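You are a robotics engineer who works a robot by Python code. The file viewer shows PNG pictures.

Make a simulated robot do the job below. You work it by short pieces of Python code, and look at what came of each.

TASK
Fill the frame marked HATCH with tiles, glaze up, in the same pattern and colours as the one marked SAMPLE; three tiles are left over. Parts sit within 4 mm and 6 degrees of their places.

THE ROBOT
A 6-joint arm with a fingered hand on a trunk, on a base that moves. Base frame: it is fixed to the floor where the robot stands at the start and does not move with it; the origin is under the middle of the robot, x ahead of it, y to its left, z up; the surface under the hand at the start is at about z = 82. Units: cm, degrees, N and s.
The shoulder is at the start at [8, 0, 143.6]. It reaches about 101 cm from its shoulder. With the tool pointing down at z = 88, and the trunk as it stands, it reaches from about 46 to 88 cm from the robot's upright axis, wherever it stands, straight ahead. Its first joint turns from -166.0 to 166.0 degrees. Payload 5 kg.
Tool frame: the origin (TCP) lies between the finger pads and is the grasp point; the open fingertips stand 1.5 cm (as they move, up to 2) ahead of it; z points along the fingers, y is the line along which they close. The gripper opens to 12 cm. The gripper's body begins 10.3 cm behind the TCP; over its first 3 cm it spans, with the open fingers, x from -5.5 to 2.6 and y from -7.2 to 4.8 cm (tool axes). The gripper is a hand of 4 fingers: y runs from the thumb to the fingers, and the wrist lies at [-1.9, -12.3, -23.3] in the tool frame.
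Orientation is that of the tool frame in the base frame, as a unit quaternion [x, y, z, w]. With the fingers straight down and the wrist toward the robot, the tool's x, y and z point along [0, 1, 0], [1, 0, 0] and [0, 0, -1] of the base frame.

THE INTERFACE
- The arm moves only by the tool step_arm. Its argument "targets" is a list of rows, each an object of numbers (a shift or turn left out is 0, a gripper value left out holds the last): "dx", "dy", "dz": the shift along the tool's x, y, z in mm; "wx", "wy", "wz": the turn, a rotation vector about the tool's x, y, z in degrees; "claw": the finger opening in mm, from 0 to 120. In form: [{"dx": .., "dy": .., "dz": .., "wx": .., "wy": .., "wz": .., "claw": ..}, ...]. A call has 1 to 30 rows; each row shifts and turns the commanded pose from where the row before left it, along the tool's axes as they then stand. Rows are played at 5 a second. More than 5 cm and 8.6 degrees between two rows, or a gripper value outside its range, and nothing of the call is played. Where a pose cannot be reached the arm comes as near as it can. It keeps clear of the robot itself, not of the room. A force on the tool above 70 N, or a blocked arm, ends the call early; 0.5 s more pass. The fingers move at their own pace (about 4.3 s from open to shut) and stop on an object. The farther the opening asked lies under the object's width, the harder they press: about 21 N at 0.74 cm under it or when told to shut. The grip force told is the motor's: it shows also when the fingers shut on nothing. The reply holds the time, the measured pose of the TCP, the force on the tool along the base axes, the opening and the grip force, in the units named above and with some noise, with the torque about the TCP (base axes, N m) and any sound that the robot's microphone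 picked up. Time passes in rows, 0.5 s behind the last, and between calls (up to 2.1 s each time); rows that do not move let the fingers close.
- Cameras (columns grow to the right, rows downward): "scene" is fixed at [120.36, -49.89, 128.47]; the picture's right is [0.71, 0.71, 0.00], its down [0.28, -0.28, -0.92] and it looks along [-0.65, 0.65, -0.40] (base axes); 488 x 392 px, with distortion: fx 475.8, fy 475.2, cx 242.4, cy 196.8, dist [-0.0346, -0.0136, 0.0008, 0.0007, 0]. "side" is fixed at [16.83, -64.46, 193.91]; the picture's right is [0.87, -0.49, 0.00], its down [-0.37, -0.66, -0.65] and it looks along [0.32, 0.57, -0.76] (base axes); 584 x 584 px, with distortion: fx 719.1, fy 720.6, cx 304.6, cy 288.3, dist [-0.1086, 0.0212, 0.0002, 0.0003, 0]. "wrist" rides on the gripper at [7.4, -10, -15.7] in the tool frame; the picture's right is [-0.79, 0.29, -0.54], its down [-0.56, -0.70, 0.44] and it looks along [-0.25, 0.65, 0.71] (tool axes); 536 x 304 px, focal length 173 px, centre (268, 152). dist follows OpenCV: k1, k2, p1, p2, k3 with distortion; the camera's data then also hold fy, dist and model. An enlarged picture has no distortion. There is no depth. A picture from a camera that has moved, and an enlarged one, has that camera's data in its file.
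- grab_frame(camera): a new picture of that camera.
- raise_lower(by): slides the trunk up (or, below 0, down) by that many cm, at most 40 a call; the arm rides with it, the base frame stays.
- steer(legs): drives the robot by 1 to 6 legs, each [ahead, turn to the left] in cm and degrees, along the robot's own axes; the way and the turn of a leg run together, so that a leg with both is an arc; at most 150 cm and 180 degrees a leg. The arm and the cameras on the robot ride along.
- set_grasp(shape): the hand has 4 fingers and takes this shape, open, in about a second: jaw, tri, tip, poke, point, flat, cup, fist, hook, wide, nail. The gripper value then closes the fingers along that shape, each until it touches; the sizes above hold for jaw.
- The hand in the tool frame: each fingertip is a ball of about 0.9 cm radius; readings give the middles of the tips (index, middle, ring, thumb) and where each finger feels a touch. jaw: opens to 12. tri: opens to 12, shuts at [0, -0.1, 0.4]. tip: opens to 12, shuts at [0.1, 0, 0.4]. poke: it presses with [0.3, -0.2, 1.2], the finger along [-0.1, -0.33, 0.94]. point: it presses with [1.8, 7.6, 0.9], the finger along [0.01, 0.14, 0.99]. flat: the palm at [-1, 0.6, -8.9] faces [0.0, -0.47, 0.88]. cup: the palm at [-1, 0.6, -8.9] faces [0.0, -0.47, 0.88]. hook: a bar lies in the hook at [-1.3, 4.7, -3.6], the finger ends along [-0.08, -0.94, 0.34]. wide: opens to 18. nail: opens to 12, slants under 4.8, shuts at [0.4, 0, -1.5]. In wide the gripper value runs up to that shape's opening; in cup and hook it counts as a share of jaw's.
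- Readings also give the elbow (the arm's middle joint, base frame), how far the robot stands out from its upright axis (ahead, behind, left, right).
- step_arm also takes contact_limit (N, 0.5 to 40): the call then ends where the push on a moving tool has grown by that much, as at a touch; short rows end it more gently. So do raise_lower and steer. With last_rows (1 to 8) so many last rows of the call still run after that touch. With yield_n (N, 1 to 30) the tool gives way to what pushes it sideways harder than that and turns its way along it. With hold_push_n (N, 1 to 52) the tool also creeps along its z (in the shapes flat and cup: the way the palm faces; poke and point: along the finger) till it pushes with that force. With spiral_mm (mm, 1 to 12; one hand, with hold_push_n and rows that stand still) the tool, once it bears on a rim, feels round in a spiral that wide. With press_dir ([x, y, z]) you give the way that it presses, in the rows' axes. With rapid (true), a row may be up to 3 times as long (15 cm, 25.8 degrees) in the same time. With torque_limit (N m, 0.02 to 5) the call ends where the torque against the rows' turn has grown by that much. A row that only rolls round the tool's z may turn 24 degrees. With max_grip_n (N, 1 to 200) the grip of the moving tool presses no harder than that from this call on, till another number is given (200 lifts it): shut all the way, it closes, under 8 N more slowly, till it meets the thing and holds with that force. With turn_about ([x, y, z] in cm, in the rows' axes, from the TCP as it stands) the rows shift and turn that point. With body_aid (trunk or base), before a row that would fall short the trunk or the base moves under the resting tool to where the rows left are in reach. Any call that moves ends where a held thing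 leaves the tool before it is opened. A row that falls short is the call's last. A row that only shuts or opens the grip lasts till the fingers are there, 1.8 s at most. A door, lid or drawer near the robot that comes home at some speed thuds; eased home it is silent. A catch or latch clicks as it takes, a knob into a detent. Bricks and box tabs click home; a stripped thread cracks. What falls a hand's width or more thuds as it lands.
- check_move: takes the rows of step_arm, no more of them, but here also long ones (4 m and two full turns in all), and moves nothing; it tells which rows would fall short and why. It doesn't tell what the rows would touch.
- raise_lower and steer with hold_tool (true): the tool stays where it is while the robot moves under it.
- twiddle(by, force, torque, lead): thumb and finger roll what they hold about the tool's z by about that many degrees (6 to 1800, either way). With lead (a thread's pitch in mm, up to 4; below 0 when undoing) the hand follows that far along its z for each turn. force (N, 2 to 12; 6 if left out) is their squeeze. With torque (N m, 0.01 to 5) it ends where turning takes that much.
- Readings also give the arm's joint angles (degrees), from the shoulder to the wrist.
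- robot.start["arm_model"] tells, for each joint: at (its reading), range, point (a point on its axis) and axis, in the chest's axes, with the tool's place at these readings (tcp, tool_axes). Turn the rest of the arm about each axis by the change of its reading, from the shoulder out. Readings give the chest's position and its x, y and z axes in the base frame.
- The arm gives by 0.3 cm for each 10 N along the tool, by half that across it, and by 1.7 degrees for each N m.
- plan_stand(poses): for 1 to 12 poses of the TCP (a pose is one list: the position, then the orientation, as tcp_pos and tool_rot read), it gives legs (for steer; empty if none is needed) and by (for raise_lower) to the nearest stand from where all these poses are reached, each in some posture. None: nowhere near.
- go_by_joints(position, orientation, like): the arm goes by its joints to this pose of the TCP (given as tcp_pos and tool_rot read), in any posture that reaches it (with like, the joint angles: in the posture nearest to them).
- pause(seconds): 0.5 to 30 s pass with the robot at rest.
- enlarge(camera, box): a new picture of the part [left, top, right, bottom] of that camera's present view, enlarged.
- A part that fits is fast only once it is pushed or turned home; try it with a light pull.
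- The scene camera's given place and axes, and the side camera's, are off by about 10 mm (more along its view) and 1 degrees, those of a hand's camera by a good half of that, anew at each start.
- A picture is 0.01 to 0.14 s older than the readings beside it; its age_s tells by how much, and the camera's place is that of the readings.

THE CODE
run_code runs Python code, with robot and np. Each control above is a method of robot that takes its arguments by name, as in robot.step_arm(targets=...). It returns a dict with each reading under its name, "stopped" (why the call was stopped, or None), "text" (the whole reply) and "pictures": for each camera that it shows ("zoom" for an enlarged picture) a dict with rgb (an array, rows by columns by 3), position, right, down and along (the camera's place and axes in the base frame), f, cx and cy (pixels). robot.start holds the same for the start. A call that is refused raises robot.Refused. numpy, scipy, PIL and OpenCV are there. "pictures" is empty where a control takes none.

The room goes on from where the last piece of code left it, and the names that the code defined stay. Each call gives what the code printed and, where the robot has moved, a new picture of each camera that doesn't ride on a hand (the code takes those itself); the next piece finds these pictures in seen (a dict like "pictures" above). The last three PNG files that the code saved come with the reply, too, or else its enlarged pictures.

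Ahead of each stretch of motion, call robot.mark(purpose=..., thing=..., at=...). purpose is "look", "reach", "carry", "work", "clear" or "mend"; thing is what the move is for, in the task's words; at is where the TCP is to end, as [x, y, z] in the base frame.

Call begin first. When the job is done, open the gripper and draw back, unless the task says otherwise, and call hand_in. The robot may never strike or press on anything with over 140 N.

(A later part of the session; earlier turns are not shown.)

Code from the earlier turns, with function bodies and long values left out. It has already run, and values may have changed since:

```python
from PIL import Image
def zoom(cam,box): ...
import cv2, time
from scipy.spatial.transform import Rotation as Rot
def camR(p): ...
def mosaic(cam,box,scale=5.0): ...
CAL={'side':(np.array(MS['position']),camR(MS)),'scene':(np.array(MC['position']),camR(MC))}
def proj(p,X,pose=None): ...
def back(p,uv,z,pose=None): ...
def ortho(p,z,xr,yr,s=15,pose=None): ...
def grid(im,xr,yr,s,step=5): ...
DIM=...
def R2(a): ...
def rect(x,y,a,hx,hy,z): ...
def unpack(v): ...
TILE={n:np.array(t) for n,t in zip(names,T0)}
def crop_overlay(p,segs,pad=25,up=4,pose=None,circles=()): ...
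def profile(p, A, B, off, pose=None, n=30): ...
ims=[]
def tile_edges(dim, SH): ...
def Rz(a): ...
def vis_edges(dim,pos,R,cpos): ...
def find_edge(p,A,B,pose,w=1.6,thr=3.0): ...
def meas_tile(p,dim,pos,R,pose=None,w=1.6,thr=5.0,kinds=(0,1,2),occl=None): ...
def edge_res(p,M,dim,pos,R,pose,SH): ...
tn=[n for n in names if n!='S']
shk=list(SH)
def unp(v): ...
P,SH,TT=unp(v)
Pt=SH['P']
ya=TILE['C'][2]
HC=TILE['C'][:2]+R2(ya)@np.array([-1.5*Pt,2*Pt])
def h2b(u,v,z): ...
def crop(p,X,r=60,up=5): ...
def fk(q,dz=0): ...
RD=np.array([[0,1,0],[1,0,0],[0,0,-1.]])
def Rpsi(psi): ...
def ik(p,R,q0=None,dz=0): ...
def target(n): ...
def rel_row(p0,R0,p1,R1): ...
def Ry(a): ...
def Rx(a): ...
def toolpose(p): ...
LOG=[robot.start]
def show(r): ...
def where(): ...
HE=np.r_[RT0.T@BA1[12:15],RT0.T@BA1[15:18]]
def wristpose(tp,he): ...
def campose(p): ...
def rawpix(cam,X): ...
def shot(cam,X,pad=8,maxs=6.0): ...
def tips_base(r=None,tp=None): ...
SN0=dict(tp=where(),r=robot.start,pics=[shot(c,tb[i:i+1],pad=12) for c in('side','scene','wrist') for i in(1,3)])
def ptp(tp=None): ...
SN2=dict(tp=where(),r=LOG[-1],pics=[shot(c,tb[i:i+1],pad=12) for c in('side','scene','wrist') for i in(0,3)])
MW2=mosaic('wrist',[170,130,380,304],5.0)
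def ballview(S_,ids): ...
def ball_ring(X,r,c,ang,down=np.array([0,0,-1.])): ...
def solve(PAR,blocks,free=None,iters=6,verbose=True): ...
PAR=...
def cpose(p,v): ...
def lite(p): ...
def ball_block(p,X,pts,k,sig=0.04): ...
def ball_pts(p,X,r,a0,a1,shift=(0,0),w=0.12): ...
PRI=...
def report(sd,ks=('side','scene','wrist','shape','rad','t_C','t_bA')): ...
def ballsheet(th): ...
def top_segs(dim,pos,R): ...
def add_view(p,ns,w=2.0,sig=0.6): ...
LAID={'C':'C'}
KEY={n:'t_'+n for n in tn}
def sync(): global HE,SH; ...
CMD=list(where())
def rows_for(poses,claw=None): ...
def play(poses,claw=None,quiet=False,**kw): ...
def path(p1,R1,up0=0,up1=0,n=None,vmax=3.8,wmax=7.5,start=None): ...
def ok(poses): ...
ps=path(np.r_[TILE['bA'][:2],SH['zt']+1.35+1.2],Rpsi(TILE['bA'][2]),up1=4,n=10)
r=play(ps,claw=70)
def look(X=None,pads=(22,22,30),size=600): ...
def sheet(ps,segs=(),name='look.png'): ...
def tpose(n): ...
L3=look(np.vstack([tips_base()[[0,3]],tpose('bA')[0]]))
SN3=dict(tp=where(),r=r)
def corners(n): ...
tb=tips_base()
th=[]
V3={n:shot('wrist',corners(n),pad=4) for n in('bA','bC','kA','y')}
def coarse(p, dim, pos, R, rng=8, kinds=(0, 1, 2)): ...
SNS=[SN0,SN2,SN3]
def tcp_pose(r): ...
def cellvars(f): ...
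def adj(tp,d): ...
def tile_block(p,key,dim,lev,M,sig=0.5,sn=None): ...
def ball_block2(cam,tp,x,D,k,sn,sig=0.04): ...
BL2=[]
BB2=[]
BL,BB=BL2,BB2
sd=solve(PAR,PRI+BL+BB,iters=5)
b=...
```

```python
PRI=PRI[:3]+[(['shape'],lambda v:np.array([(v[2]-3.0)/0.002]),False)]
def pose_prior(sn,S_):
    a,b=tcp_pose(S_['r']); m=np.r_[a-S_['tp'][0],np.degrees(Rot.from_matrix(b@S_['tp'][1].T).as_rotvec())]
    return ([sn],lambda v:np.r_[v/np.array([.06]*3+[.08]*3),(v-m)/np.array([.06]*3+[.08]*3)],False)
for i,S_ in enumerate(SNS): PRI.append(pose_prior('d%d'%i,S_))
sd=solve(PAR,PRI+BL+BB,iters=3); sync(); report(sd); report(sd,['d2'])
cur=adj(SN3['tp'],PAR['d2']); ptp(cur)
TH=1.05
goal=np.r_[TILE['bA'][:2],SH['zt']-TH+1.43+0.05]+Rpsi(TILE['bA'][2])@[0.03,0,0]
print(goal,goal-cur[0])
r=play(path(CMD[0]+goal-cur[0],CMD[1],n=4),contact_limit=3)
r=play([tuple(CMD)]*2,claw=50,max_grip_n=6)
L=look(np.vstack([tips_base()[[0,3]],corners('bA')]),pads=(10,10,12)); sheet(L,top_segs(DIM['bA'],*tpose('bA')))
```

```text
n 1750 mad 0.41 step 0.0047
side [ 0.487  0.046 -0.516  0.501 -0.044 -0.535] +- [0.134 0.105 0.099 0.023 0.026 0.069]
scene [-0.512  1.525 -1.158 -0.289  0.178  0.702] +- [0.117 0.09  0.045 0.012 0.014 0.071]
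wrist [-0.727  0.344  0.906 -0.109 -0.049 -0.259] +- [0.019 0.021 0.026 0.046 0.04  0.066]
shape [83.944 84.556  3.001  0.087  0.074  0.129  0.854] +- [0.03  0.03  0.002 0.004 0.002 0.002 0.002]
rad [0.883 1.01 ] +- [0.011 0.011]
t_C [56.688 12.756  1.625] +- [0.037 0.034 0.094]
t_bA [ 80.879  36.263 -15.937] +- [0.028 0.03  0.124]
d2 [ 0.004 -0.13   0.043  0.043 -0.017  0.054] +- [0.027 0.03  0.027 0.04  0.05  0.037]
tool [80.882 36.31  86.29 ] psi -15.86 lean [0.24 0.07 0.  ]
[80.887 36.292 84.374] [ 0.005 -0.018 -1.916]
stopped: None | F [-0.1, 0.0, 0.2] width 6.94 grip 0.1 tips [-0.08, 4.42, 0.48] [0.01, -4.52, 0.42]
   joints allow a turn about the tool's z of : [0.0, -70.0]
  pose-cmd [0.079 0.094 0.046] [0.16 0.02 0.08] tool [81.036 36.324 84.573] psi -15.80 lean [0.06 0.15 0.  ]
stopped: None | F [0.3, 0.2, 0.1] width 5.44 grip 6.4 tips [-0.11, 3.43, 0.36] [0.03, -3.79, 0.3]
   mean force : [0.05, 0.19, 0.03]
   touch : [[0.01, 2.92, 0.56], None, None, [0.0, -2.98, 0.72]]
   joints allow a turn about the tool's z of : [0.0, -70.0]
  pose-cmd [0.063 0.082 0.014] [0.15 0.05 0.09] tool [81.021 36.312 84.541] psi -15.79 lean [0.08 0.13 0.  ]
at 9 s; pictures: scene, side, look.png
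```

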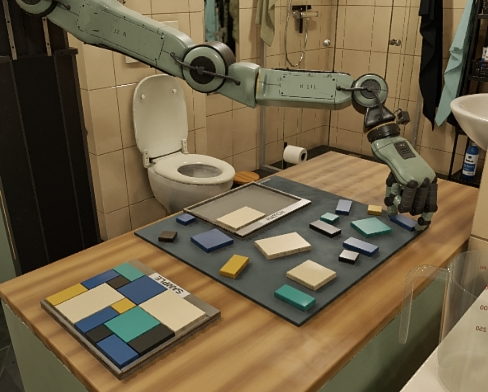

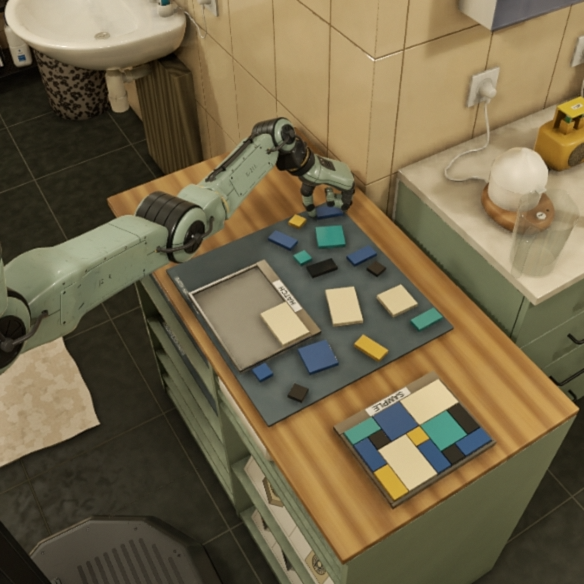

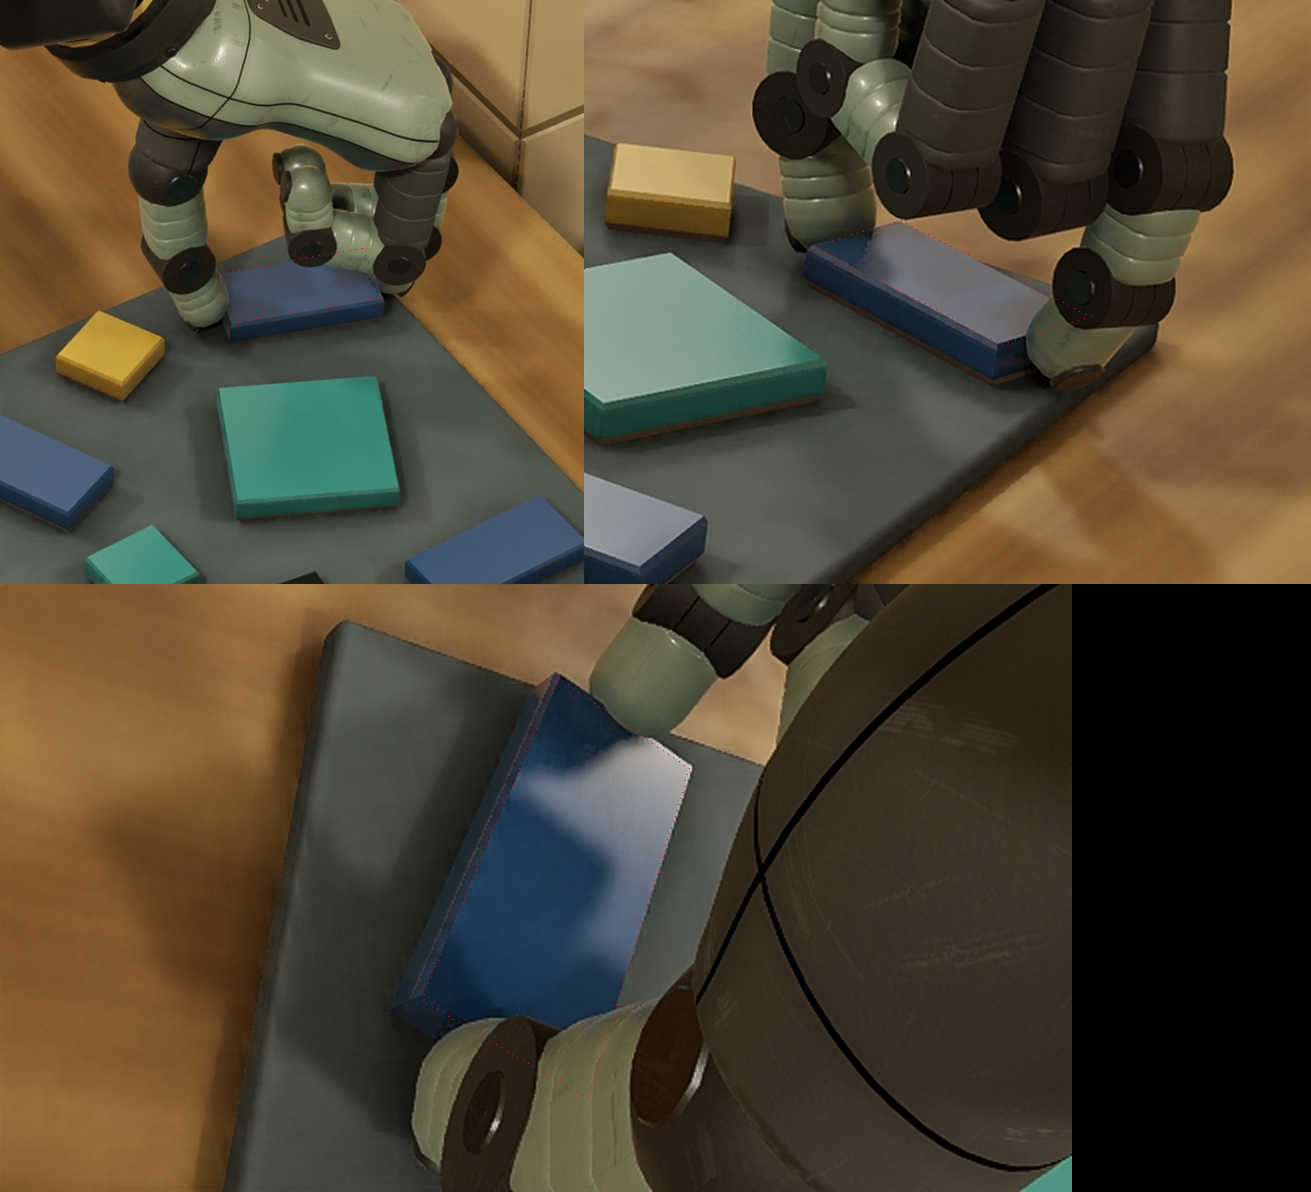

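```python
print(LOG[-1]['text'])
# static mask of the hand in the wrist camera: capsules in tool axes
def hand_caps(r):
    t=np.array(r['fingertips'])
    return [(t[3],np.array([0,t[3][1]*0.6-2.0,-3.0]),1.35),(np.array([0,t[3][1]*0.6-2.0,-3.0]),np.array([0.3,-4.6,-8]),1.6),(np.array([0.3,-4.6,-8]),np.array([0.5,-4.5,-13]),2.4),
            (t[0],np.array([0.2,t[0][1]*0.6+2.5,-2.5]),1.25),(np.array([0.2,t[0][1]*0.6+2.5,-2.5]),np.array([0.8,4,-9]),1.6),
            (np.array([-1.4,0,-3.5]),np.array([-1.4,3.8,-3]),1.5),(np.array([-3.5,0,-4]),np.array([-3.5,3.8,-4]),1.5),(np.array([-2.4,3.8,-4]),np.array([-2.4,3.5,-10]),2.4),(np.array([-2.4,-.3,-4]),np.array([-2.4,-.6,-7]),2.2),
            (np.array([-1.5,3,-11]),np.array([-1.9,-7,-16]),4.3)]
def make_occl(tp,r,skip=()):
    caps=[(tp[0]+tp[1]@a,tp[0]+tp[1]@b,rad) for i,(a,b,rad) in enumerate(hand_caps(r)) if i not in skip]
    S=np.vstack([a+(b-a)*np.linspace(0,1,6)[:,None] for a,b,_ in caps]); RR=np.repeat([c[2] for c in caps],6)
    def oc(x,c):
        d=c-x; d=d/np.linalg.norm(d); t=((S-x)@d).clip(0,np.linalg.norm(c-x)); return bool((np.linalg.norm(S-x-t[:,None]*d,axis=1)<RR).any())
    return oc
def wrist_fix(ns,r=None,add=False,verbose=True,maxn=5):
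    r=r or LOG[-1]; tp=where(); oc=make_occl(tp,r); c,Rc=wristpose(tp,HE); sn='d%d'%len(SNS); S_=dict(tp=tp,r=r); SNS.append(S_); PAR[sn]=np.zeros(6)
    cand=[]
    for n in ns:
        X=corners(n)
        if ((X-c)@Rc[:,2]).min()<3: continue
        uv=rawpix('wrist',X[:4]); vis=[(0<u[0]<536 and 0<u[1]<304) and not oc(x,c) for u,x in zip(uv,X)]
        if sum(vis)>=3: cand.append((np.linalg.norm(X.mean(0)-tp[0]),n))
    bl=[]
    for _,n in sorted(cand)[:maxn]:
        p=shot('wrist',corners(n),pad=5); kinds=(0,1) if n in LAID else (0,1,2)
        sh,q=coarse(p,DIM[n],*tpose(n),rng=11,kinds=kinds)
        M=meas_tile(dict(p,cx=p['cx']+sh[0],cy=p['cy']+sh[1]),DIM[n],*tpose(n),w=1.6,kinds=kinds,occl=oc)
        if verbose: print(n,sh,round(q,1),len(M),end='; ')
        if len(M)>=8: bl.append(tile_block(p,KEY[n],DIM[n],'zc' if n in LAID else 'zt',M,0.7,sn))
    pp=pose_prior(sn,S_); sd=solve(PAR,bl+[pp],free=[sn],iters=4,verbose=verbose)
    if add: BL.extend(bl); PRI.append(pp)
    cur=adj(tp,PAR[sn])
    if verbose: print('d',PAR[sn].round(3),'+-',sd[sn].round(3),'tcp read',r['tcp_pos'],'true-cmd',(cur[0]-CMD[0]).round(3)); ptp(cur)
    return cur
cur=wrist_fix([n for n in tn if n!='bA'],add=True)
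tb=tips_base(tp=cur); th=[]
for c,i,ar in [('scene',3,(0,110)),('scene',0,(120,200)),('side',3,(-10,90)),('wrist',0,(40,200))]:
    p=shot(c,tb[i:i+1]); th.append((p,tb[i] if c!='wrist' else tips_base()[i],np.zeros((0,2)),int(i==3)))
ballsheet(th)
```

```text
clock: 8.7
tcp_pos: [81.03, 36.4, 84.44]
tool_rot: [0.797, 0.603, 0.0, -0.001]
wrist_force: [0.3, 0.2, 0.1]
mean force: [0.05, 0.19, 0.03]
ft_torque: [0.02, 0.02, 0.03]
width: 5.44
gripper_force: 6.4
shape: tip
fingertips: [[-0.11, 3.43, 0.36], [-1.21, -0.43, -6.31], [-3.29, -0.77, -7.21], [0.03, -3.79, 0.3]]
touch: [[0.01, 2.92, 0.56], -, -, [0.0, -2.98, 0.72]]
joint angles: [-31.9, 61.0, 0.0, 27.9, -29.2, -65.1, 54.6]
elbow: [39.75, 19.67, 112.0]
joints allow a turn about the tool's z of: [0.0, -70.0]
trunk travel left (down, up): [-56.5, 27.5]
robot x, y, heading: [-0.15, 0.08, -0.1]
stands out: [87.4, 29.6, 48.4, 33.8]
chest position: [0.04, 0.13, 128.74]
chest axes: [[1.0, 0.0, -0.0001], [0.0, 1.0, -0.0002], [0.0001, 0.0002, 1.0]]
y [ 0. -5.] 2.7 17; n 29 mad 0.39 step 0.0
d [-0.068 -0.017 -0.015 -0.027  0.026  0.018] +- [0.004 0.014 0.025 0.056 0.056 0.054] tcp read [81.03, 36.4, 84.44] true-cmd [-0.005  0.065 -0.   ]
tool [80.953 36.296 84.526] psi -15.77 lean [0.1 0.1 0. ]
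at 9 s; pictures: balls.png
```

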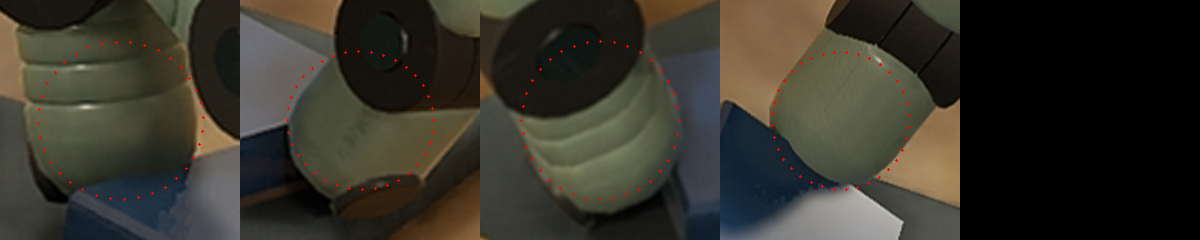

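```python
def sethatch():
    global HC,ya,Pt
    Pt=SH['P']; ya=TILE['C'][2]; HC=TILE['C'][:2]+R2(ya)@np.array([-1.5*Pt,2*Pt])
sethatch()
pos,R=tpose('bA'); INH=(cur[1].T@(pos-cur[0])-[0,0,.1],cur[1].T@R)
robot.mark(purpose='carry',thing='blue oblong tile',at=[float(v) for v in (target('b')+[0,0,.45]).round(1)])
def trunk(by,**kw):
    r=robot.raise_lower(by=by,**kw); LOG.append(r); CMD[0]=CMD[0]+[0,0,by]; w=where()
    print('stopped',r['stopped'],'F',r['wrist_force'],'width',r['width'],'grip',r['gripper_force'],r.get('touch'),r['fingertips'][0],r['fingertips'][3],'pose-cmd',(w[0]-CMD[0]).round(2)); return r
r=trunk(5)
def held_guess(tp=None):
    tp=tp or where(); return tp[0]+tp[1]@INH[0],tp[1]@INH[1]
def box8(dim,pos,R):
    X=np.array([a for a,b in top_segs(dim,pos,R)]); return np.vstack([X,X-R[:,2]])
L=look(box8(DIM['bA'],*held_guess()),pads=(10,10,12)); sheet(L,top_segs(DIM['bA'],*held_guess()))
```

```text
stopped the held thing left the tool; the commanded pose is now the measured one F [0.2, 0.2, -0.3] width 4.89 grip 0.0 None [-0.03, 3.48, 0.52] [-0.02, -3.54, 0.43] pose-cmd [ 0.37  0.2  -2.49]
at 10 s; pictures: scene, side, look.png
```

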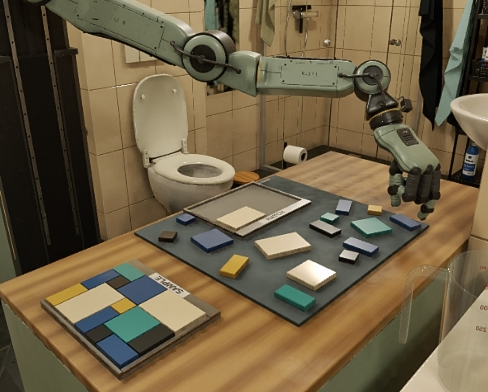

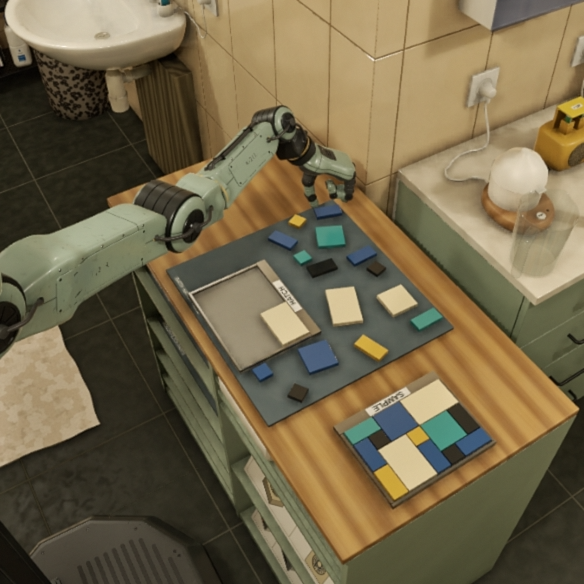

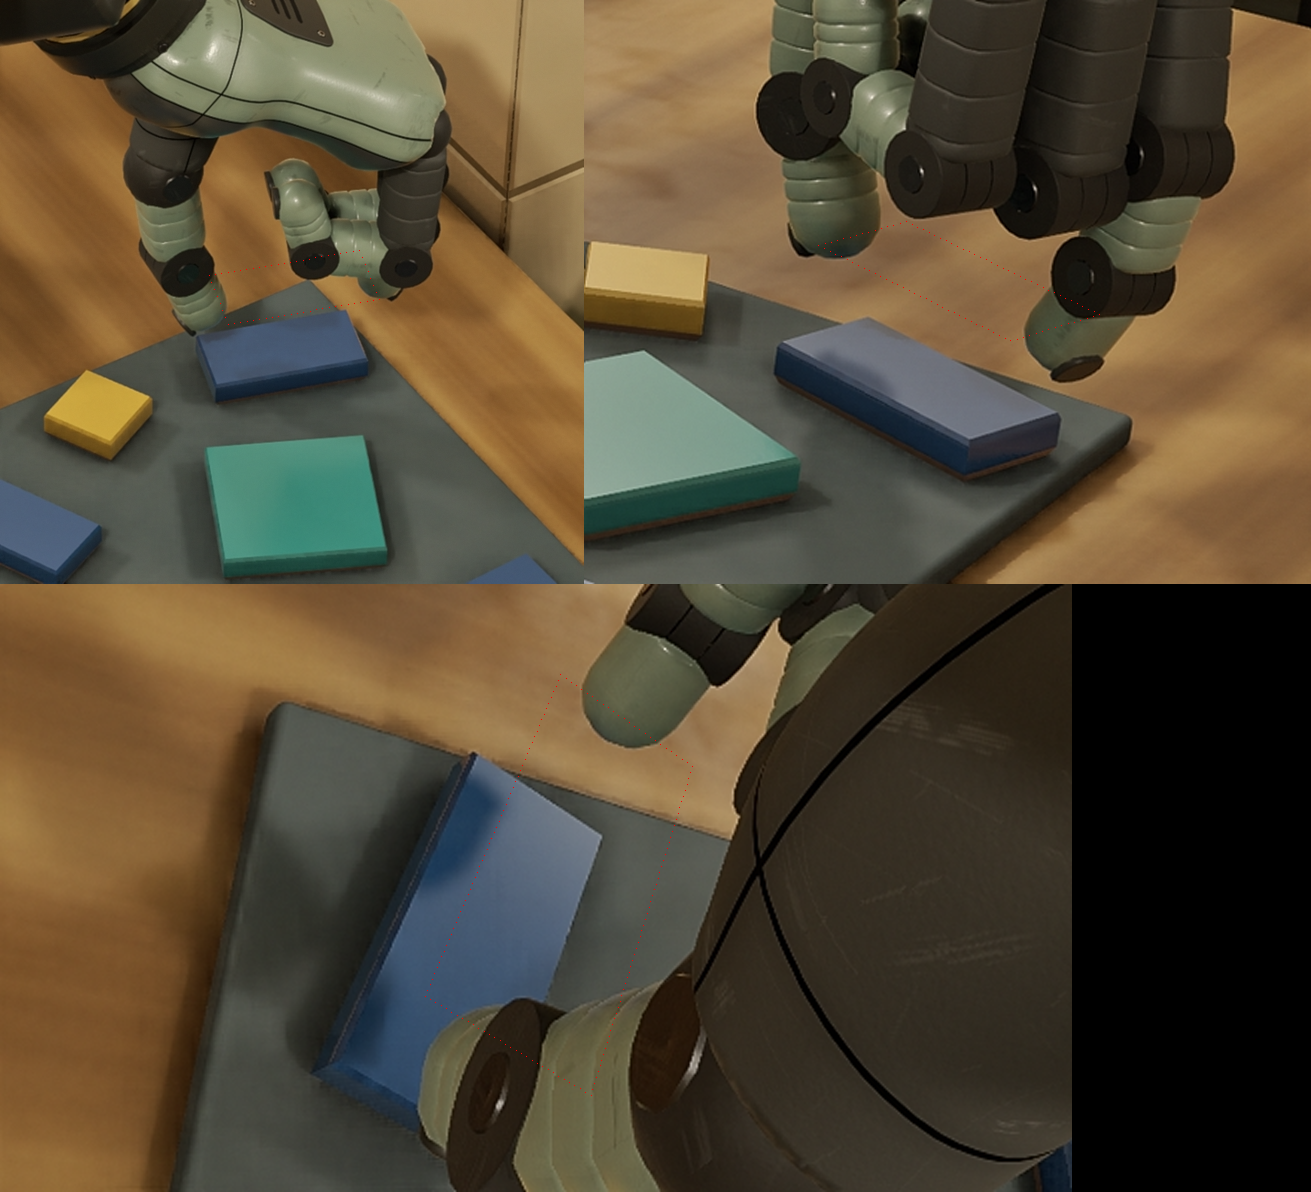

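```python
print(LOG[-1]['text'])
def gradmaps(p):
    if 'gx' not in p:
        if 'f32' not in p: p['f32']=np.sqrt(p['rgb'].astype(np.float32)+8)*16
        f=cv2.GaussianBlur(p['f32'],(0,0),0.8); p['gx']=cv2.Sobel(f,-1,1,0)/8; p['gy']=cv2.Sobel(f,-1,0,1)/8
def lite(p): return {k:v for k,v in p.items() if k not in('rgb','f32','gx','gy')}
def scorer(ps,poses,dim,pos,R,kinds,oc):
    E=tile_edges(dim,SH); D=[]
    for p,pose in zip(ps,poses):
        gradmaps(p); X=[];Nn=[]
        for idx in vis_edges(dim,pos,R,pose[0]):
            i,k,A,B,n=E[idx]
            if k not in kinds: continue
            x=A+(B-A)*np.linspace(.05,.95,int(np.linalg.norm(B-A)*4))[:,None]; uv=proj(p,pos+x@R.T,pose); t=uv[-1]-uv[0]; t/=np.linalg.norm(t)
            for xx in x:
                if oc is None or not oc(pos+R@xx,pose[0]): X.append(xx); Nn.append([-t[1],t[0]])
        if X: D.append((p,pose,np.array(X),np.array(Nn)))
    def sc(V):
        Rm=Rot.from_rotvec(np.radians(V[:,3:])).as_matrix()@R; tot=0
        for p,pose,X,Nn in D:
            Q=proj(p,np.einsum('kij,nj->kni',Rm,X)+pos+V[:,None,:3],pose).astype(np.float32)
            g=cv2.remap(p['gx'],Q[...,0],Q[...,1],1)*Nn[None,:,:1]+cv2.remap(p['gy'],Q[...,0],Q[...,1],1)*Nn[None,:,1:]
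            tot=tot+np.sqrt(np.linalg.norm(g,axis=-1)).sum(1)
        return tot
    return sc
def search(sc,sig,N=6000):
    rs=np.random.RandomState(0); sig=np.array(sig,float); V=rs.randn(N,6)*sig; V[0]=0; s=sc(V)
    for k in (0.4,0.25,0.15,0.1,0.06,0.04):
        el=V[np.argsort(-s)[:60]]; V=np.vstack([el,el[rs.randint(0,60,N//2)]+rs.randn(N//2,6)*sig*k]); s=sc(V)
    return V[s.argmax()]
NK=[0]
def locate(n,guess=None,sig=(.25,2.5),cur=None,update=True,pics=None,verbose=True):
    lev='zc' if n in LAID else 'zt'; t=np.array(TILE[n] if guess is None else guess,float); dim=DIM[n]; kinds=(0,1) if n in LAID else (0,1,2)
    pos,R=np.r_[t[:2],SH[lev]],Rz(t[2]); oc=make_occl(where(),LOG[-1])
    ps=pics or [shot(c,box8(dim,pos,R),pad=6) for c in('side','scene')]; poses=[campose(p) for p in ps]
    v=search(scorer(ps,poses,dim,pos,R,kinds,oc),[sig[0],sig[0],0,0,0,sig[1]],3000); t=t+v[[0,1,5]]
    NK[0]+=1; key='t_%s_%d'%(n,NK[0]); PAR[key]=t
    for w in(1.5,1.0):
        t=PAR[key]; Ms=[meas_tile(p,dim,np.r_[t[:2],SH[lev]],Rz(t[2]),w=w,kinds=kinds,occl=oc) for p in ps]
        bl=[tile_block(p,key,dim,lev,M) for p,M in zip(ps,Ms) if len(M)]; sd=solve(PAR,bl,free=[key],iters=3,verbose=False)
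    rms=[round(float(np.std(b[1](*[PAR[k] for k in b[0]]))*.5),2) for b in bl]
    if verbose: print(n,'at',PAR[key].round(3),'+-',sd[key].round(3),'moved',(PAR[key]-TILE[n]).round(2),[len(M) for M in Ms],rms)
    if update: KEY[n]=key; BL.extend(bl); TILE[n]=PAR[key]
    return ps
ps=locate('bA'); CMD[:]=list(where())
cur=wrist_fix(tn,add=True)
```

```text
clock: 9.8
tcp_pos: [81.1, 36.39, 87.03]
tool_rot: [0.797, 0.603, 0.0, -0.001]
wrist_force: [0.2, 0.2, -0.3]
ft_torque: [-0.02, 0.04, 0.0]
width: 4.89
gripper_force: 0.0
shape: tip
fingertips: [[-0.03, 3.48, 0.52], [-1.21, -0.46, -5.58], [-3.3, -0.79, -6.57], [-0.02, -3.54, 0.43]]
joint angles: [-31.9, 61.1, 0.0, 28.4, -29.1, -65.6, 54.3]
elbow: [39.94, 19.76, 114.65]
trunk travel left (down, up): [-59.1, 24.9]
robot x, y, heading: [-0.15, 0.08, -0.1]
stands out: [87.5, 29.6, 48.5, 33.8]
chest position: [0.21, 0.16, 130.96]
chest axes: [[1.0, 0.0, -0.0014], [0.0, 1.0, -0.0007], [0.0014, 0.0007, 1.0]]
stopped: the held thing left the tool; the commanded pose is now the measured one
bA at [ 80.725  36.267 -15.869] +- [0.005 0.004 0.152] moved [-0.15  0.    0.07] [33, 34] [0.15, 0.19]
bA [-4.5 -7.5] 1.7 21; y [-4. -7.] 2.6 12; n 45 mad 0.67 step 0.0177
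d [-0.187 -0.117  0.067 -0.07  -0.033 -0.018] +- [0.01  0.01  0.025 0.056 0.054 0.046] tcp read [81.1, 36.39, 87.03] true-cmd [-0.187 -0.117  0.067]
tool [81.142 36.309 87.101] psi -15.87 lean [0.11 0.09 0.  ]
at 10 s; pictures: 246_zoom.png, 266_zoom.png, 268_zoom.png
```

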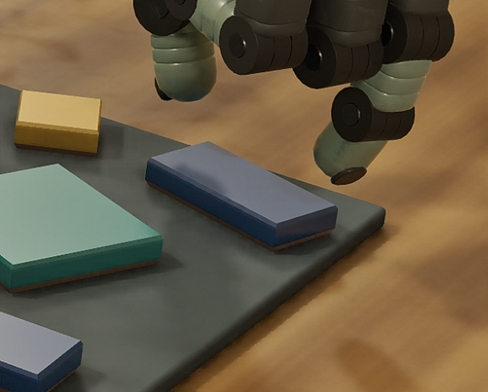

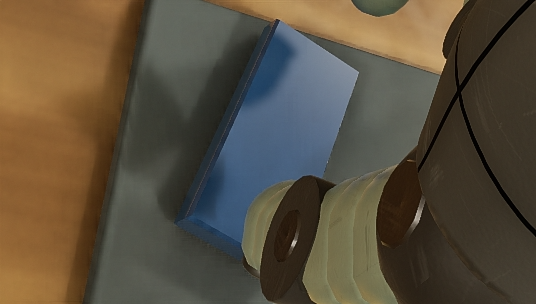

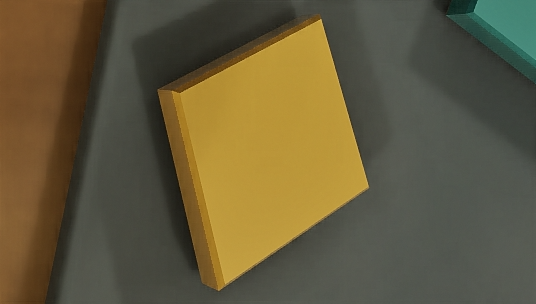

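```python
def pose_prior(sn,S_):
    a,b=tcp_pose(S_['r']); m=np.r_[a-S_['tp'][0],np.degrees(Rot.from_matrix(b@S_['tp'][1].T).as_rotvec())]
    return ([sn],lambda v:np.r_[v/np.array([.09]*3+[.08]*3),(v-m)/np.array([.07]*3+[.08]*3)],False)
robot.mark(purpose='mend',thing='blue oblong tile',at=[80.7,36.3,84.2])
CMD[:]=list(cur)
g=np.r_[TILE['bA'][:2],cur[0][2]-0.4]+Rpsi(TILE['bA'][2])@[0.03,0.05,0]
r=play(path(g,Rpsi(TILE['bA'][2]),n=3),claw=69)
r=robot.raise_lower(by=-2.9,contact_limit=3); show(r); CMD[:]=list(where())
cur=wrist_fix(tn,add=True)
L=look(np.vstack([tips_base()[[0,3]],corners('bA')]),pads=(10,10,12)); sheet(L,top_segs(DIM['bA'],*tpose('bA')))
```

```text
stopped: None | F [-0.2, 0.3, -0.6] width 6.84 grip 0.2 tips [0.04, 4.42, 0.57] [0.01, -4.52, 0.45]
   joints allow a turn about the tool's z of : [0.0, -70.0]
  pose-cmd [-0.008  0.03   0.068] [ 0.14 -0.01  0.02] tool [80.774 36.312 86.769] psi -15.85 lean [0.03 0.14 0.  ]
clock: 13.0
tcp_pos: [80.68, 36.2, 84.3]
tool_rot: [0.797, 0.603, -0.001, -0.001]
wrist_force: [-0.1, -0.3, 0.0]
ft_torque: [0.0, 0.02, 0.01]
width: 6.86
gripper_force: 0.1
shape: tip
fingertips: [[0.04, 4.42, 0.57], [-1.21, -0.46, -5.58], [-3.32, -0.79, -6.49], [0.01, -4.52, 0.45]]
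joint angles: [-32.0, 60.0, 0.0, 30.0, -29.0, -66.2, 54.1]
elbow: [39.43, 19.86, 111.6]
trunk travel left (down, up): [-56.6, 27.4]
robot x, y, heading: [-0.15, 0.08, -0.1]
stands out: [87.5, 29.6, 48.4, 33.8]
chest position: [0.02, 0.05, 128.63]
chest axes: [[1.0, 0.0, 0.0], [0.0, 1.0, -0.0001], [0.0, 0.0001, 1.0]]
stopped: the force on the tool changed by as much as was asked; the commanded pose is now the measured one
bA [-6. -7.] 2.1 20; y [ -7. -11.] 3.0 11; n 43 mad 0.62 step 0.0004
d [-0.172 -0.147  0.064 -0.1   -0.041 -0.059] +- [0.007 0.01  0.022 0.056 0.053 0.041] tcp read [80.68, 36.2, 84.3] true-cmd [-0.172 -0.147  0.064]
tool [80.676 36.228 84.296] psi -15.88 lean [0.16 0.07 0.  ]
at 13 s; pictures: scene, side, look.png
```

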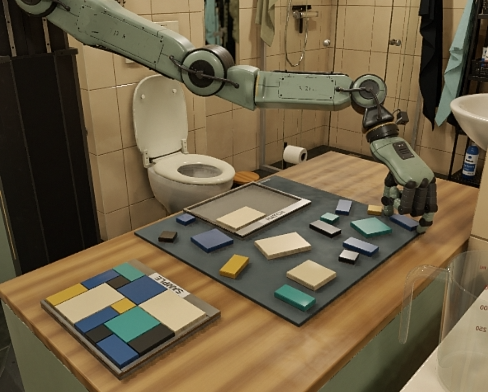

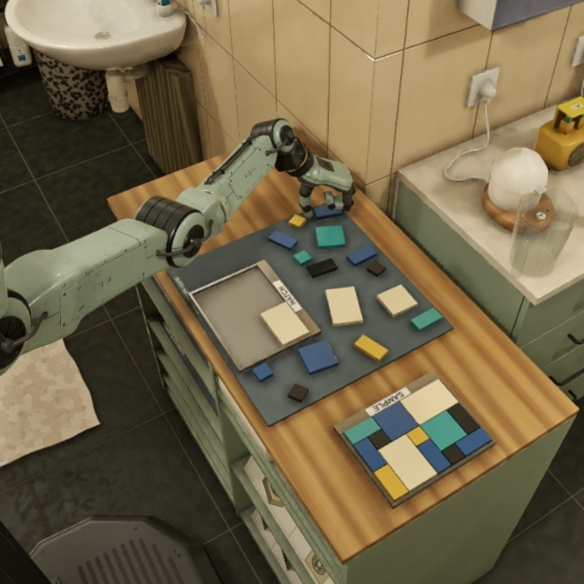

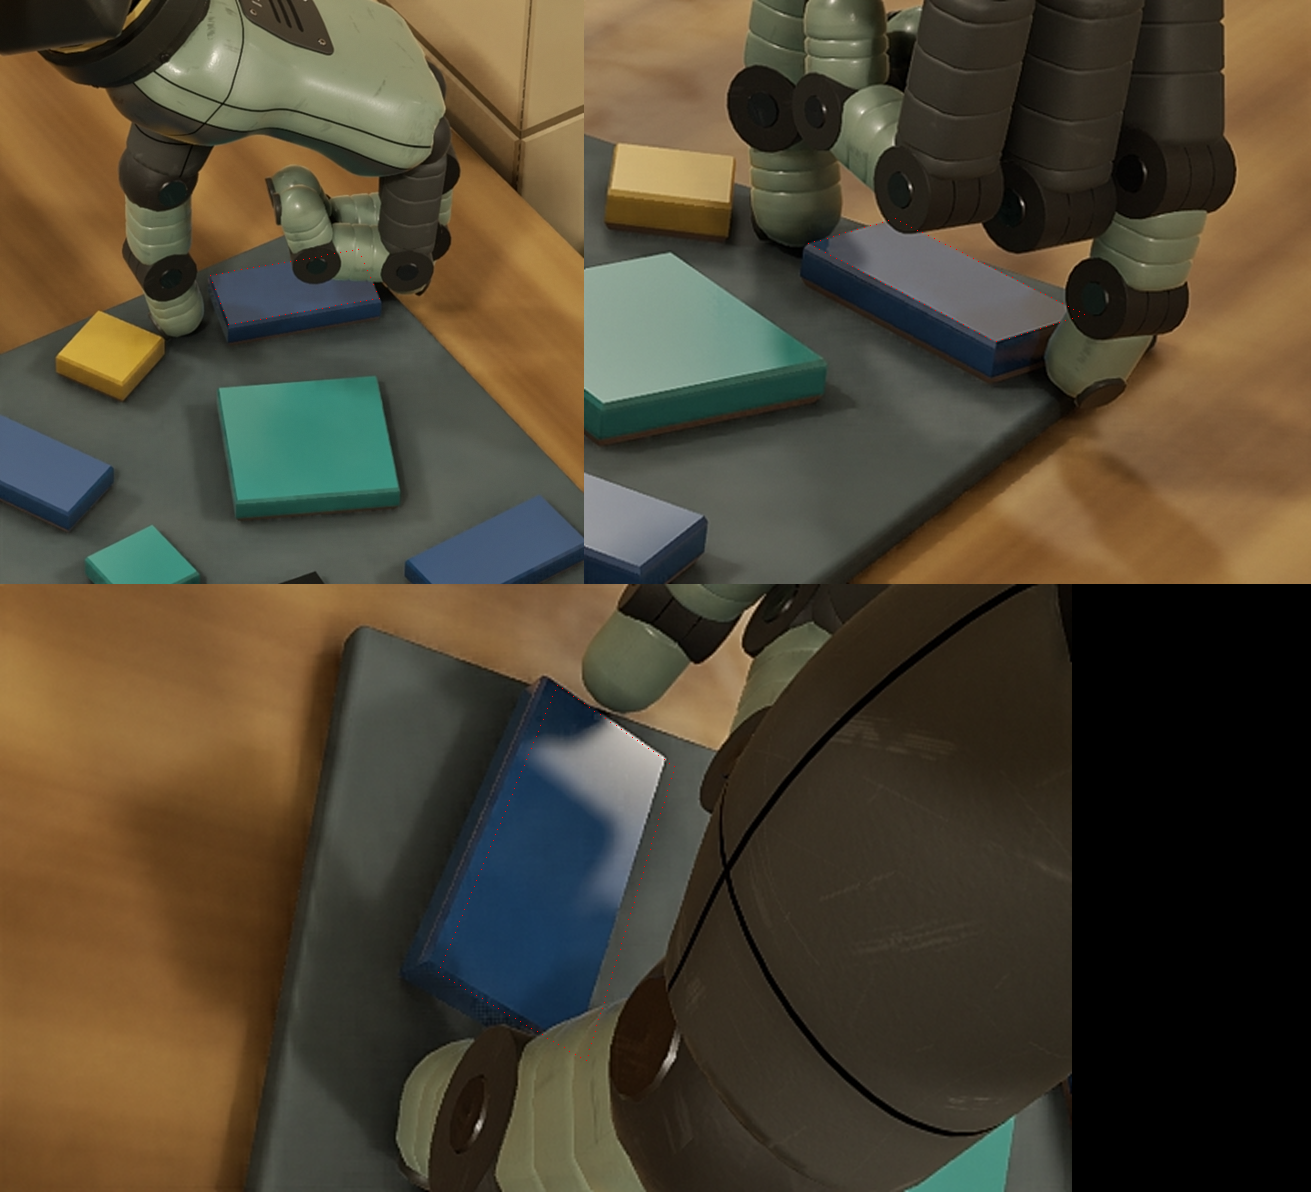

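```python
CMD[:]=list(cur)
def play(poses,claw=None,**kw):
    rows=rows_for(poses,claw); r=robot.step_arm(targets=rows,**kw); LOG.append(r)
    CMD[:]=[np.array(poses[-1][0]),np.array(poses[-1][1])]
    w=tcp_pose(r)
    print('stopped:',r['stopped'],'| F',r['wrist_force'],'width',r['width'],'grip',r['gripper_force'],'tips',r['fingertips'][0],r['fingertips'][3])
    for k in r:
        if k not in robot.start and not k.startswith('joints allow'): print('  ',k,':',r[k])
    print('  pose-cmd',(w[0]-CMD[0]).round(3),np.degrees(Rot.from_matrix(w[1]@CMD[1].T).as_rotvec()).round(2),end=' '); ptp(w)
    if r['stopped'] or 'hold_push_n' in kw: CMD[:]=list(w)
    return r
r=play([tuple(CMD)]*5,claw=[69,69,45,45,45],max_grip_n=6,hold_push_n=3); print(r['text'])
cur=wrist_fix([n for n in tn if n!='bA'])
ps=locate('bA',update=False)
L=look(np.vstack([tips_base()[[0,3]],corners('bA')]),pads=(10,10,12)); sheet(L)
```

```text
stopped: None | F [1.6, 0.6, 3.2] width 5.49 grip 5.8 tips [0.02, 3.53, 0.41] [-0.01, -3.83, 0.41]
   mean force : [0.4, 0.23, 2.76]
   touch : [[0.05, 2.99, 0.47], None, None, [0.22, -3.42, 0.81]]
  pose-cmd [ 0.054 -0.028  0.024] [ 0.07 -0.   -0.06] tool [80.73 36.2  84.32] psi -15.94 lean [0.18 0.14 0.  ]
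clock: 14.9
tcp_pos: [80.73, 36.2, 84.32]
tool_rot: [0.798, 0.602, 0.0, -0.002]
wrist_force: [1.6, 0.6, 3.2]
mean force: [0.4, 0.23, 2.76]
ft_torque: [0.06, 0.11, -0.03]
width: 5.49
gripper_force: 5.8
shape: tip
fingertips: [[0.02, 3.53, 0.41], [-1.06, -0.42, -6.65], [-3.27, -0.78, -7.38], [-0.01, -3.83, 0.41]]
touch: [[0.05, 2.99, 0.47], -, -, [0.22, -3.42, 0.81]]
joint angles: [-32.0, 60.1, 0.0, 29.6, -29.0, -65.9, 54.3]
elbow: [39.75, 19.74, 111.64]
joints allow a turn about the tool's z of: [0.0, -70.0]
trunk travel left (down, up): [-56.6, 27.4]
robot x, y, heading: [-0.15, 0.08, -0.1]
stands out: [87.3, 29.6, 48.4, 33.8]
chest position: [0.0, 0.03, 128.64]
chest axes: [[1.0, -0.0001, 0.0002], [0.0001, 1.0, 0.0001], [-0.0002, -0.0001, 1.0]]
y [ -7.5 -11. ] 3.2 12; n 24 mad 0.46 step 0.0
d [-0.164 -0.13   0.092 -0.062  0.024 -0.039] +- [0.007 0.018 0.036 0.056 0.056 0.055] tcp read [80.73, 36.2, 84.32] true-cmd [0.001 0.055 0.02 ]
tool [80.731 36.255 84.34 ] psi -15.89 lean [0.18 0.19 0.  ]
Traceback (most recent call last):
  File "code25", line 15, in <module>
    ps=locate('bA',update=False)
  File "code23", line 41, in locate
    bl=[tile_block(p,key,dim,lev,M) for p,M in zip(ps,Ms) if len(M)]; sd=solve(PAR,bl,free=[key],iters=3,verbose=False)
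                                                                         ~~~~~^^^^^^^^^^^^^^^^^^^^^^^^^^^^^^^^^^^^^^^^^
  File "code16", line 19, in solve
    sd=np.sqrt(np.diag(np.linalg.inv(Hh))); allr=np.concatenate(allr)
                                                 ~~~~~~~~~~~~~~^^^^^^
ValueError: need at least one array to concatenate
at 15 s; pictures: scene, side, 318_zoom.png, 320_zoom.png, 321_zoom.png
```

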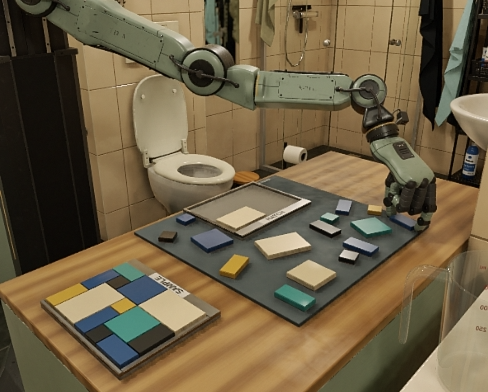

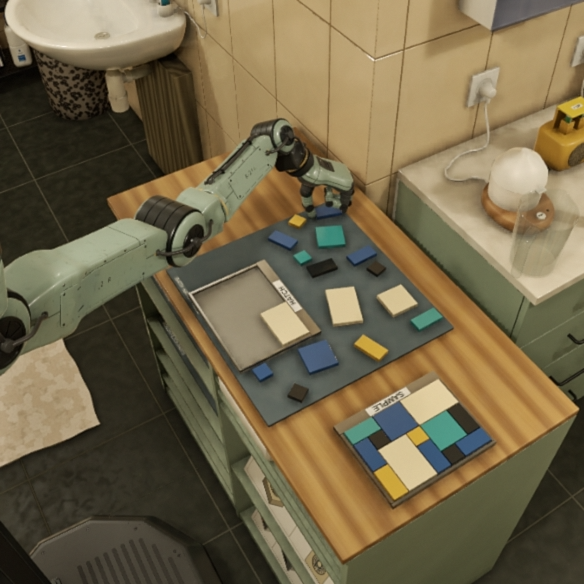

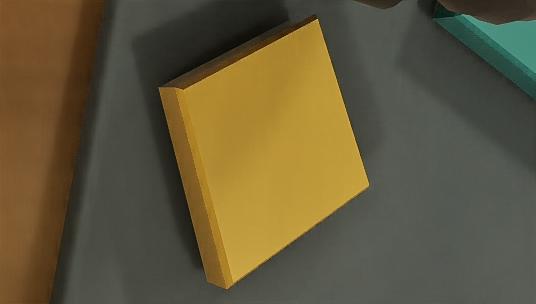

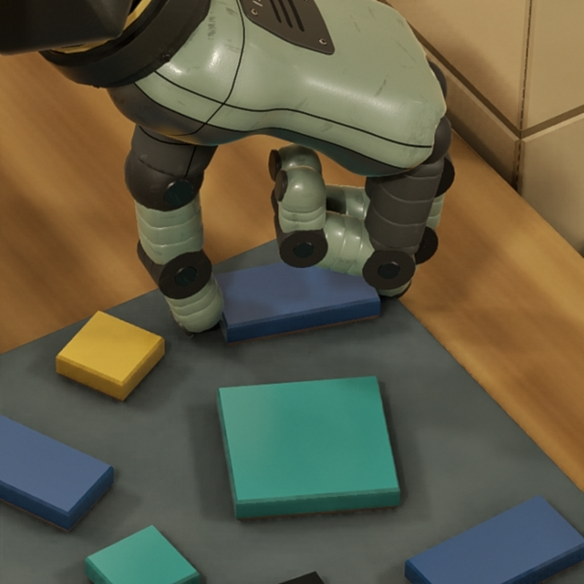

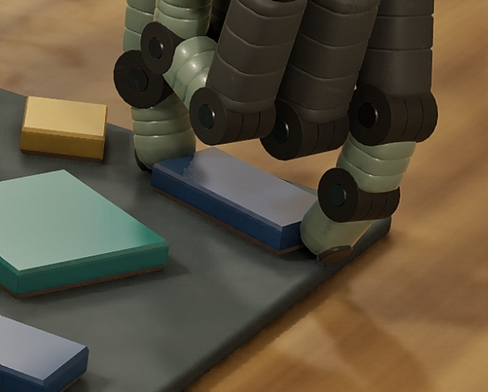

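```python
pos,R=tpose('bA'); INH=(cur[1].T@(pos-cur[0]),cur[1].T@R); CMD[:]=list(cur)
robot.mark(purpose='carry',thing='blue oblong tile',at=[float(v) for v in (target('b')+[0,0,.4]).round(1)])
r=play([(CMD[0]+[0,0,h],CMD[1]) for h in(0.3,0.9,1.7,2.5,3.2)])
L=look(box8(DIM['bA'],*held_guess()),pads=(10,10,12)); sheet(L,top_segs(DIM['bA'],*held_guess()))
```

```text
stopped: stopped in row 5: the held thing left the tool; the commanded pose is now the measured one | F [-0.1, -0.5, 0.8] width 4.38 grip 0.1 tips [0.15, 3.01, 0.53] [-0.04, -3.0, 0.29]
   stopped in row 5 : the held thing left the tool; the commanded pose is now the measured one
  pose-cmd [-0.001  0.085 -0.43 ] [-0.14 -0.05  0.04] tool [80.73 36.34 87.11] psi -15.85 lean [0.09 0.07 0.  ]
at 16 s; pictures: scene, side, look.png
```

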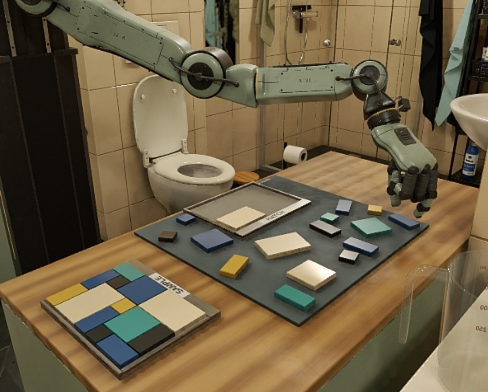

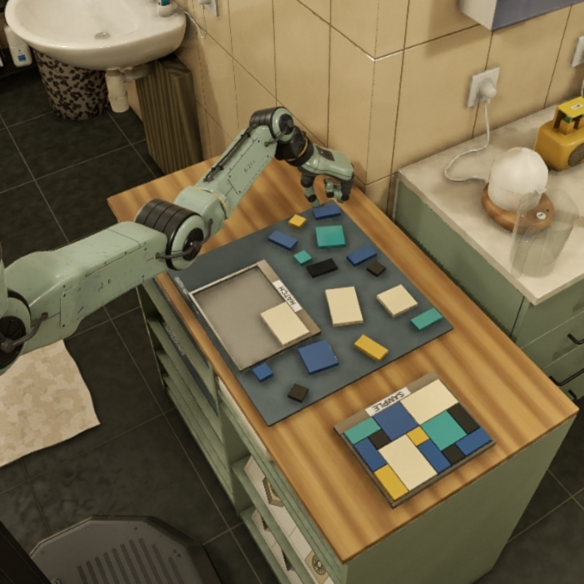

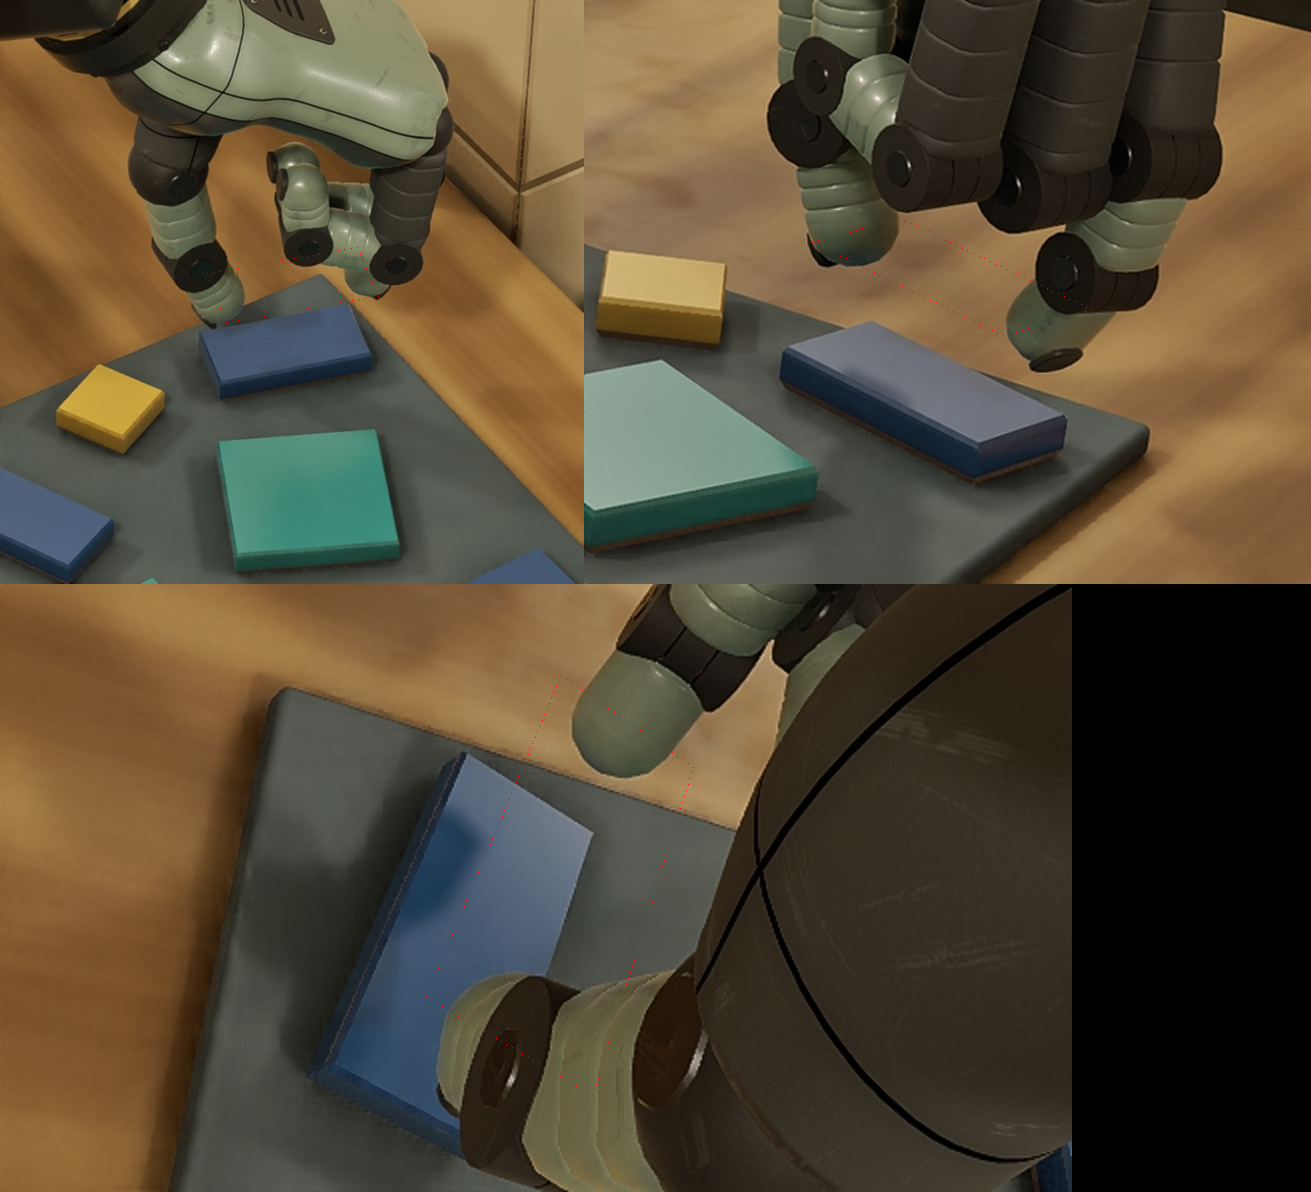

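```python
print(LOG[-1]['text'])
a=Image.open('321_zoom.png'); print(a.info)
b=Image.open('320_zoom.png')
A=a.crop((110,90,400,290)).resize((1160,800),Image.LANCZOS); A.save('p1.png')
b.crop((140,210,430,370)).resize((1160,640),Image.LANCZOS).save('p2.png')
tb=tips_base(); ims=[]
for c in('scene','side'):
    p=shot(c,tb[[0,3]],pad=4); uv=proj(p,tb[[0,3]]).mean(0)
    ims.append(cv2.warpAffine(p['rgb'],np.array([[4,0,580-4*uv[0]],[0,4,400-4*uv[1]]]),(1160,760 if c=='scene' else 620),flags=cv2.INTER_CUBIC))
Image.fromarray(np.vstack(ims)).save('p3.png')
ps=locate('bA')
```

```text
clock: 16.2
tcp_pos: [80.73, 36.34, 87.11]
tool_rot: [0.798, 0.603, 0.0, -0.001]
wrist_force: [-0.1, -0.5, 0.8]
ft_torque: [-0.02, 0.02, 0.0]
width: 4.38
gripper_force: 0.1
shape: tip
fingertips: [[0.15, 3.01, 0.53], [-1.17, -0.52, -6.0], [-3.28, -0.71, -6.83], [-0.04, -3.0, 0.29]]
joint angles: [-32.0, 59.2, 0.0, 36.2, -28.0, -71.0, 51.3]
elbow: [39.49, 19.69, 110.9]
joints allow a turn about the tool's z of: [10.0, -70.0]
trunk travel left (down, up): [-56.5, 27.5]
robot x, y, heading: [-0.15, 0.08, -0.1]
stands out: [86.8, 29.6, 48.5, 33.8]
chest position: [0.02, 0.05, 128.63]
chest axes: [[1.0, 0.0, 0.0], [0.0, 1.0, -0.0001], [0.0, 0.0001, 1.0]]
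stopped in row 5: the held thing left the tool; the commanded pose is now the measured one
Traceback (most recent call last):
  File "code27", line 3, in <module>
    a=Image.open('321_zoom.png'); print(a.info)
FileNotFoundError: [Errno 2] No such file or directory: '321_zoom.png'
at 16 s; pictures: none, as the robot has not moved
```

```python
import os; print(sorted(os.listdir('.'))[-30:])
p=th[1][0]; uv=proj(p,(th[0][1]+th[1][1])/2)
Image.fromarray(cv2.warpAffine(p['rgb'],np.array([[5,0,620-5*uv[0]],[0,5,430-5*uv[1]]]),(1300,800),flags=cv2.INTER_CUBIC)).save('p1.png')
p=th[3][0]; Image.fromarray(p['rgb']).resize((1340,760),Image.LANCZOS).save('p2.png')
tb=tips_base(); ims=[]
for c in('scene','side'):
    p=shot(c,tb[[0,3]],pad=4); uv=proj(p,tb[[0,3]]).mean(0)
    ims.append(cv2.warpAffine(p['rgb'],np.array([[4,0,580-4*uv[0]],[0,4,400-4*uv[1]]]),(1160,760 if c=='scene' else 620),flags=cv2.INTER_CUBIC))
Image.fromarray(np.vstack(ims)).save('p3.png')
oc=make_occl(where(),LOG[-1]); print([oc(x,CAL['scene'][0]) for x in corners('bA')])
ps=locate('bA')
```

```text
['.link', '.mark', '.new', '.shown', 'a.png', 'b.png', 'balls.png', 'c.png', 'cB.png', 'cT.png', 'cY.png', 'cr.png', 'look.png', 'now.json', 'o1.png', 'o2.png', 'o3.png', 'ov.png', 'pics', 'printed.txt', 'scene.png', 'sec.png', 'side.png', 'w0.png', 'wrist.png']
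[False, False, False, False, False, False, False, False]
bA at [ 80.387  36.351 -14.512] +- [0.005 0.004 0.151] moved [-0.34  0.08  1.36] [34, 34] [0.17, 0.29]
at 16 s; pictures: p1.png, p2.png, p3.png
```

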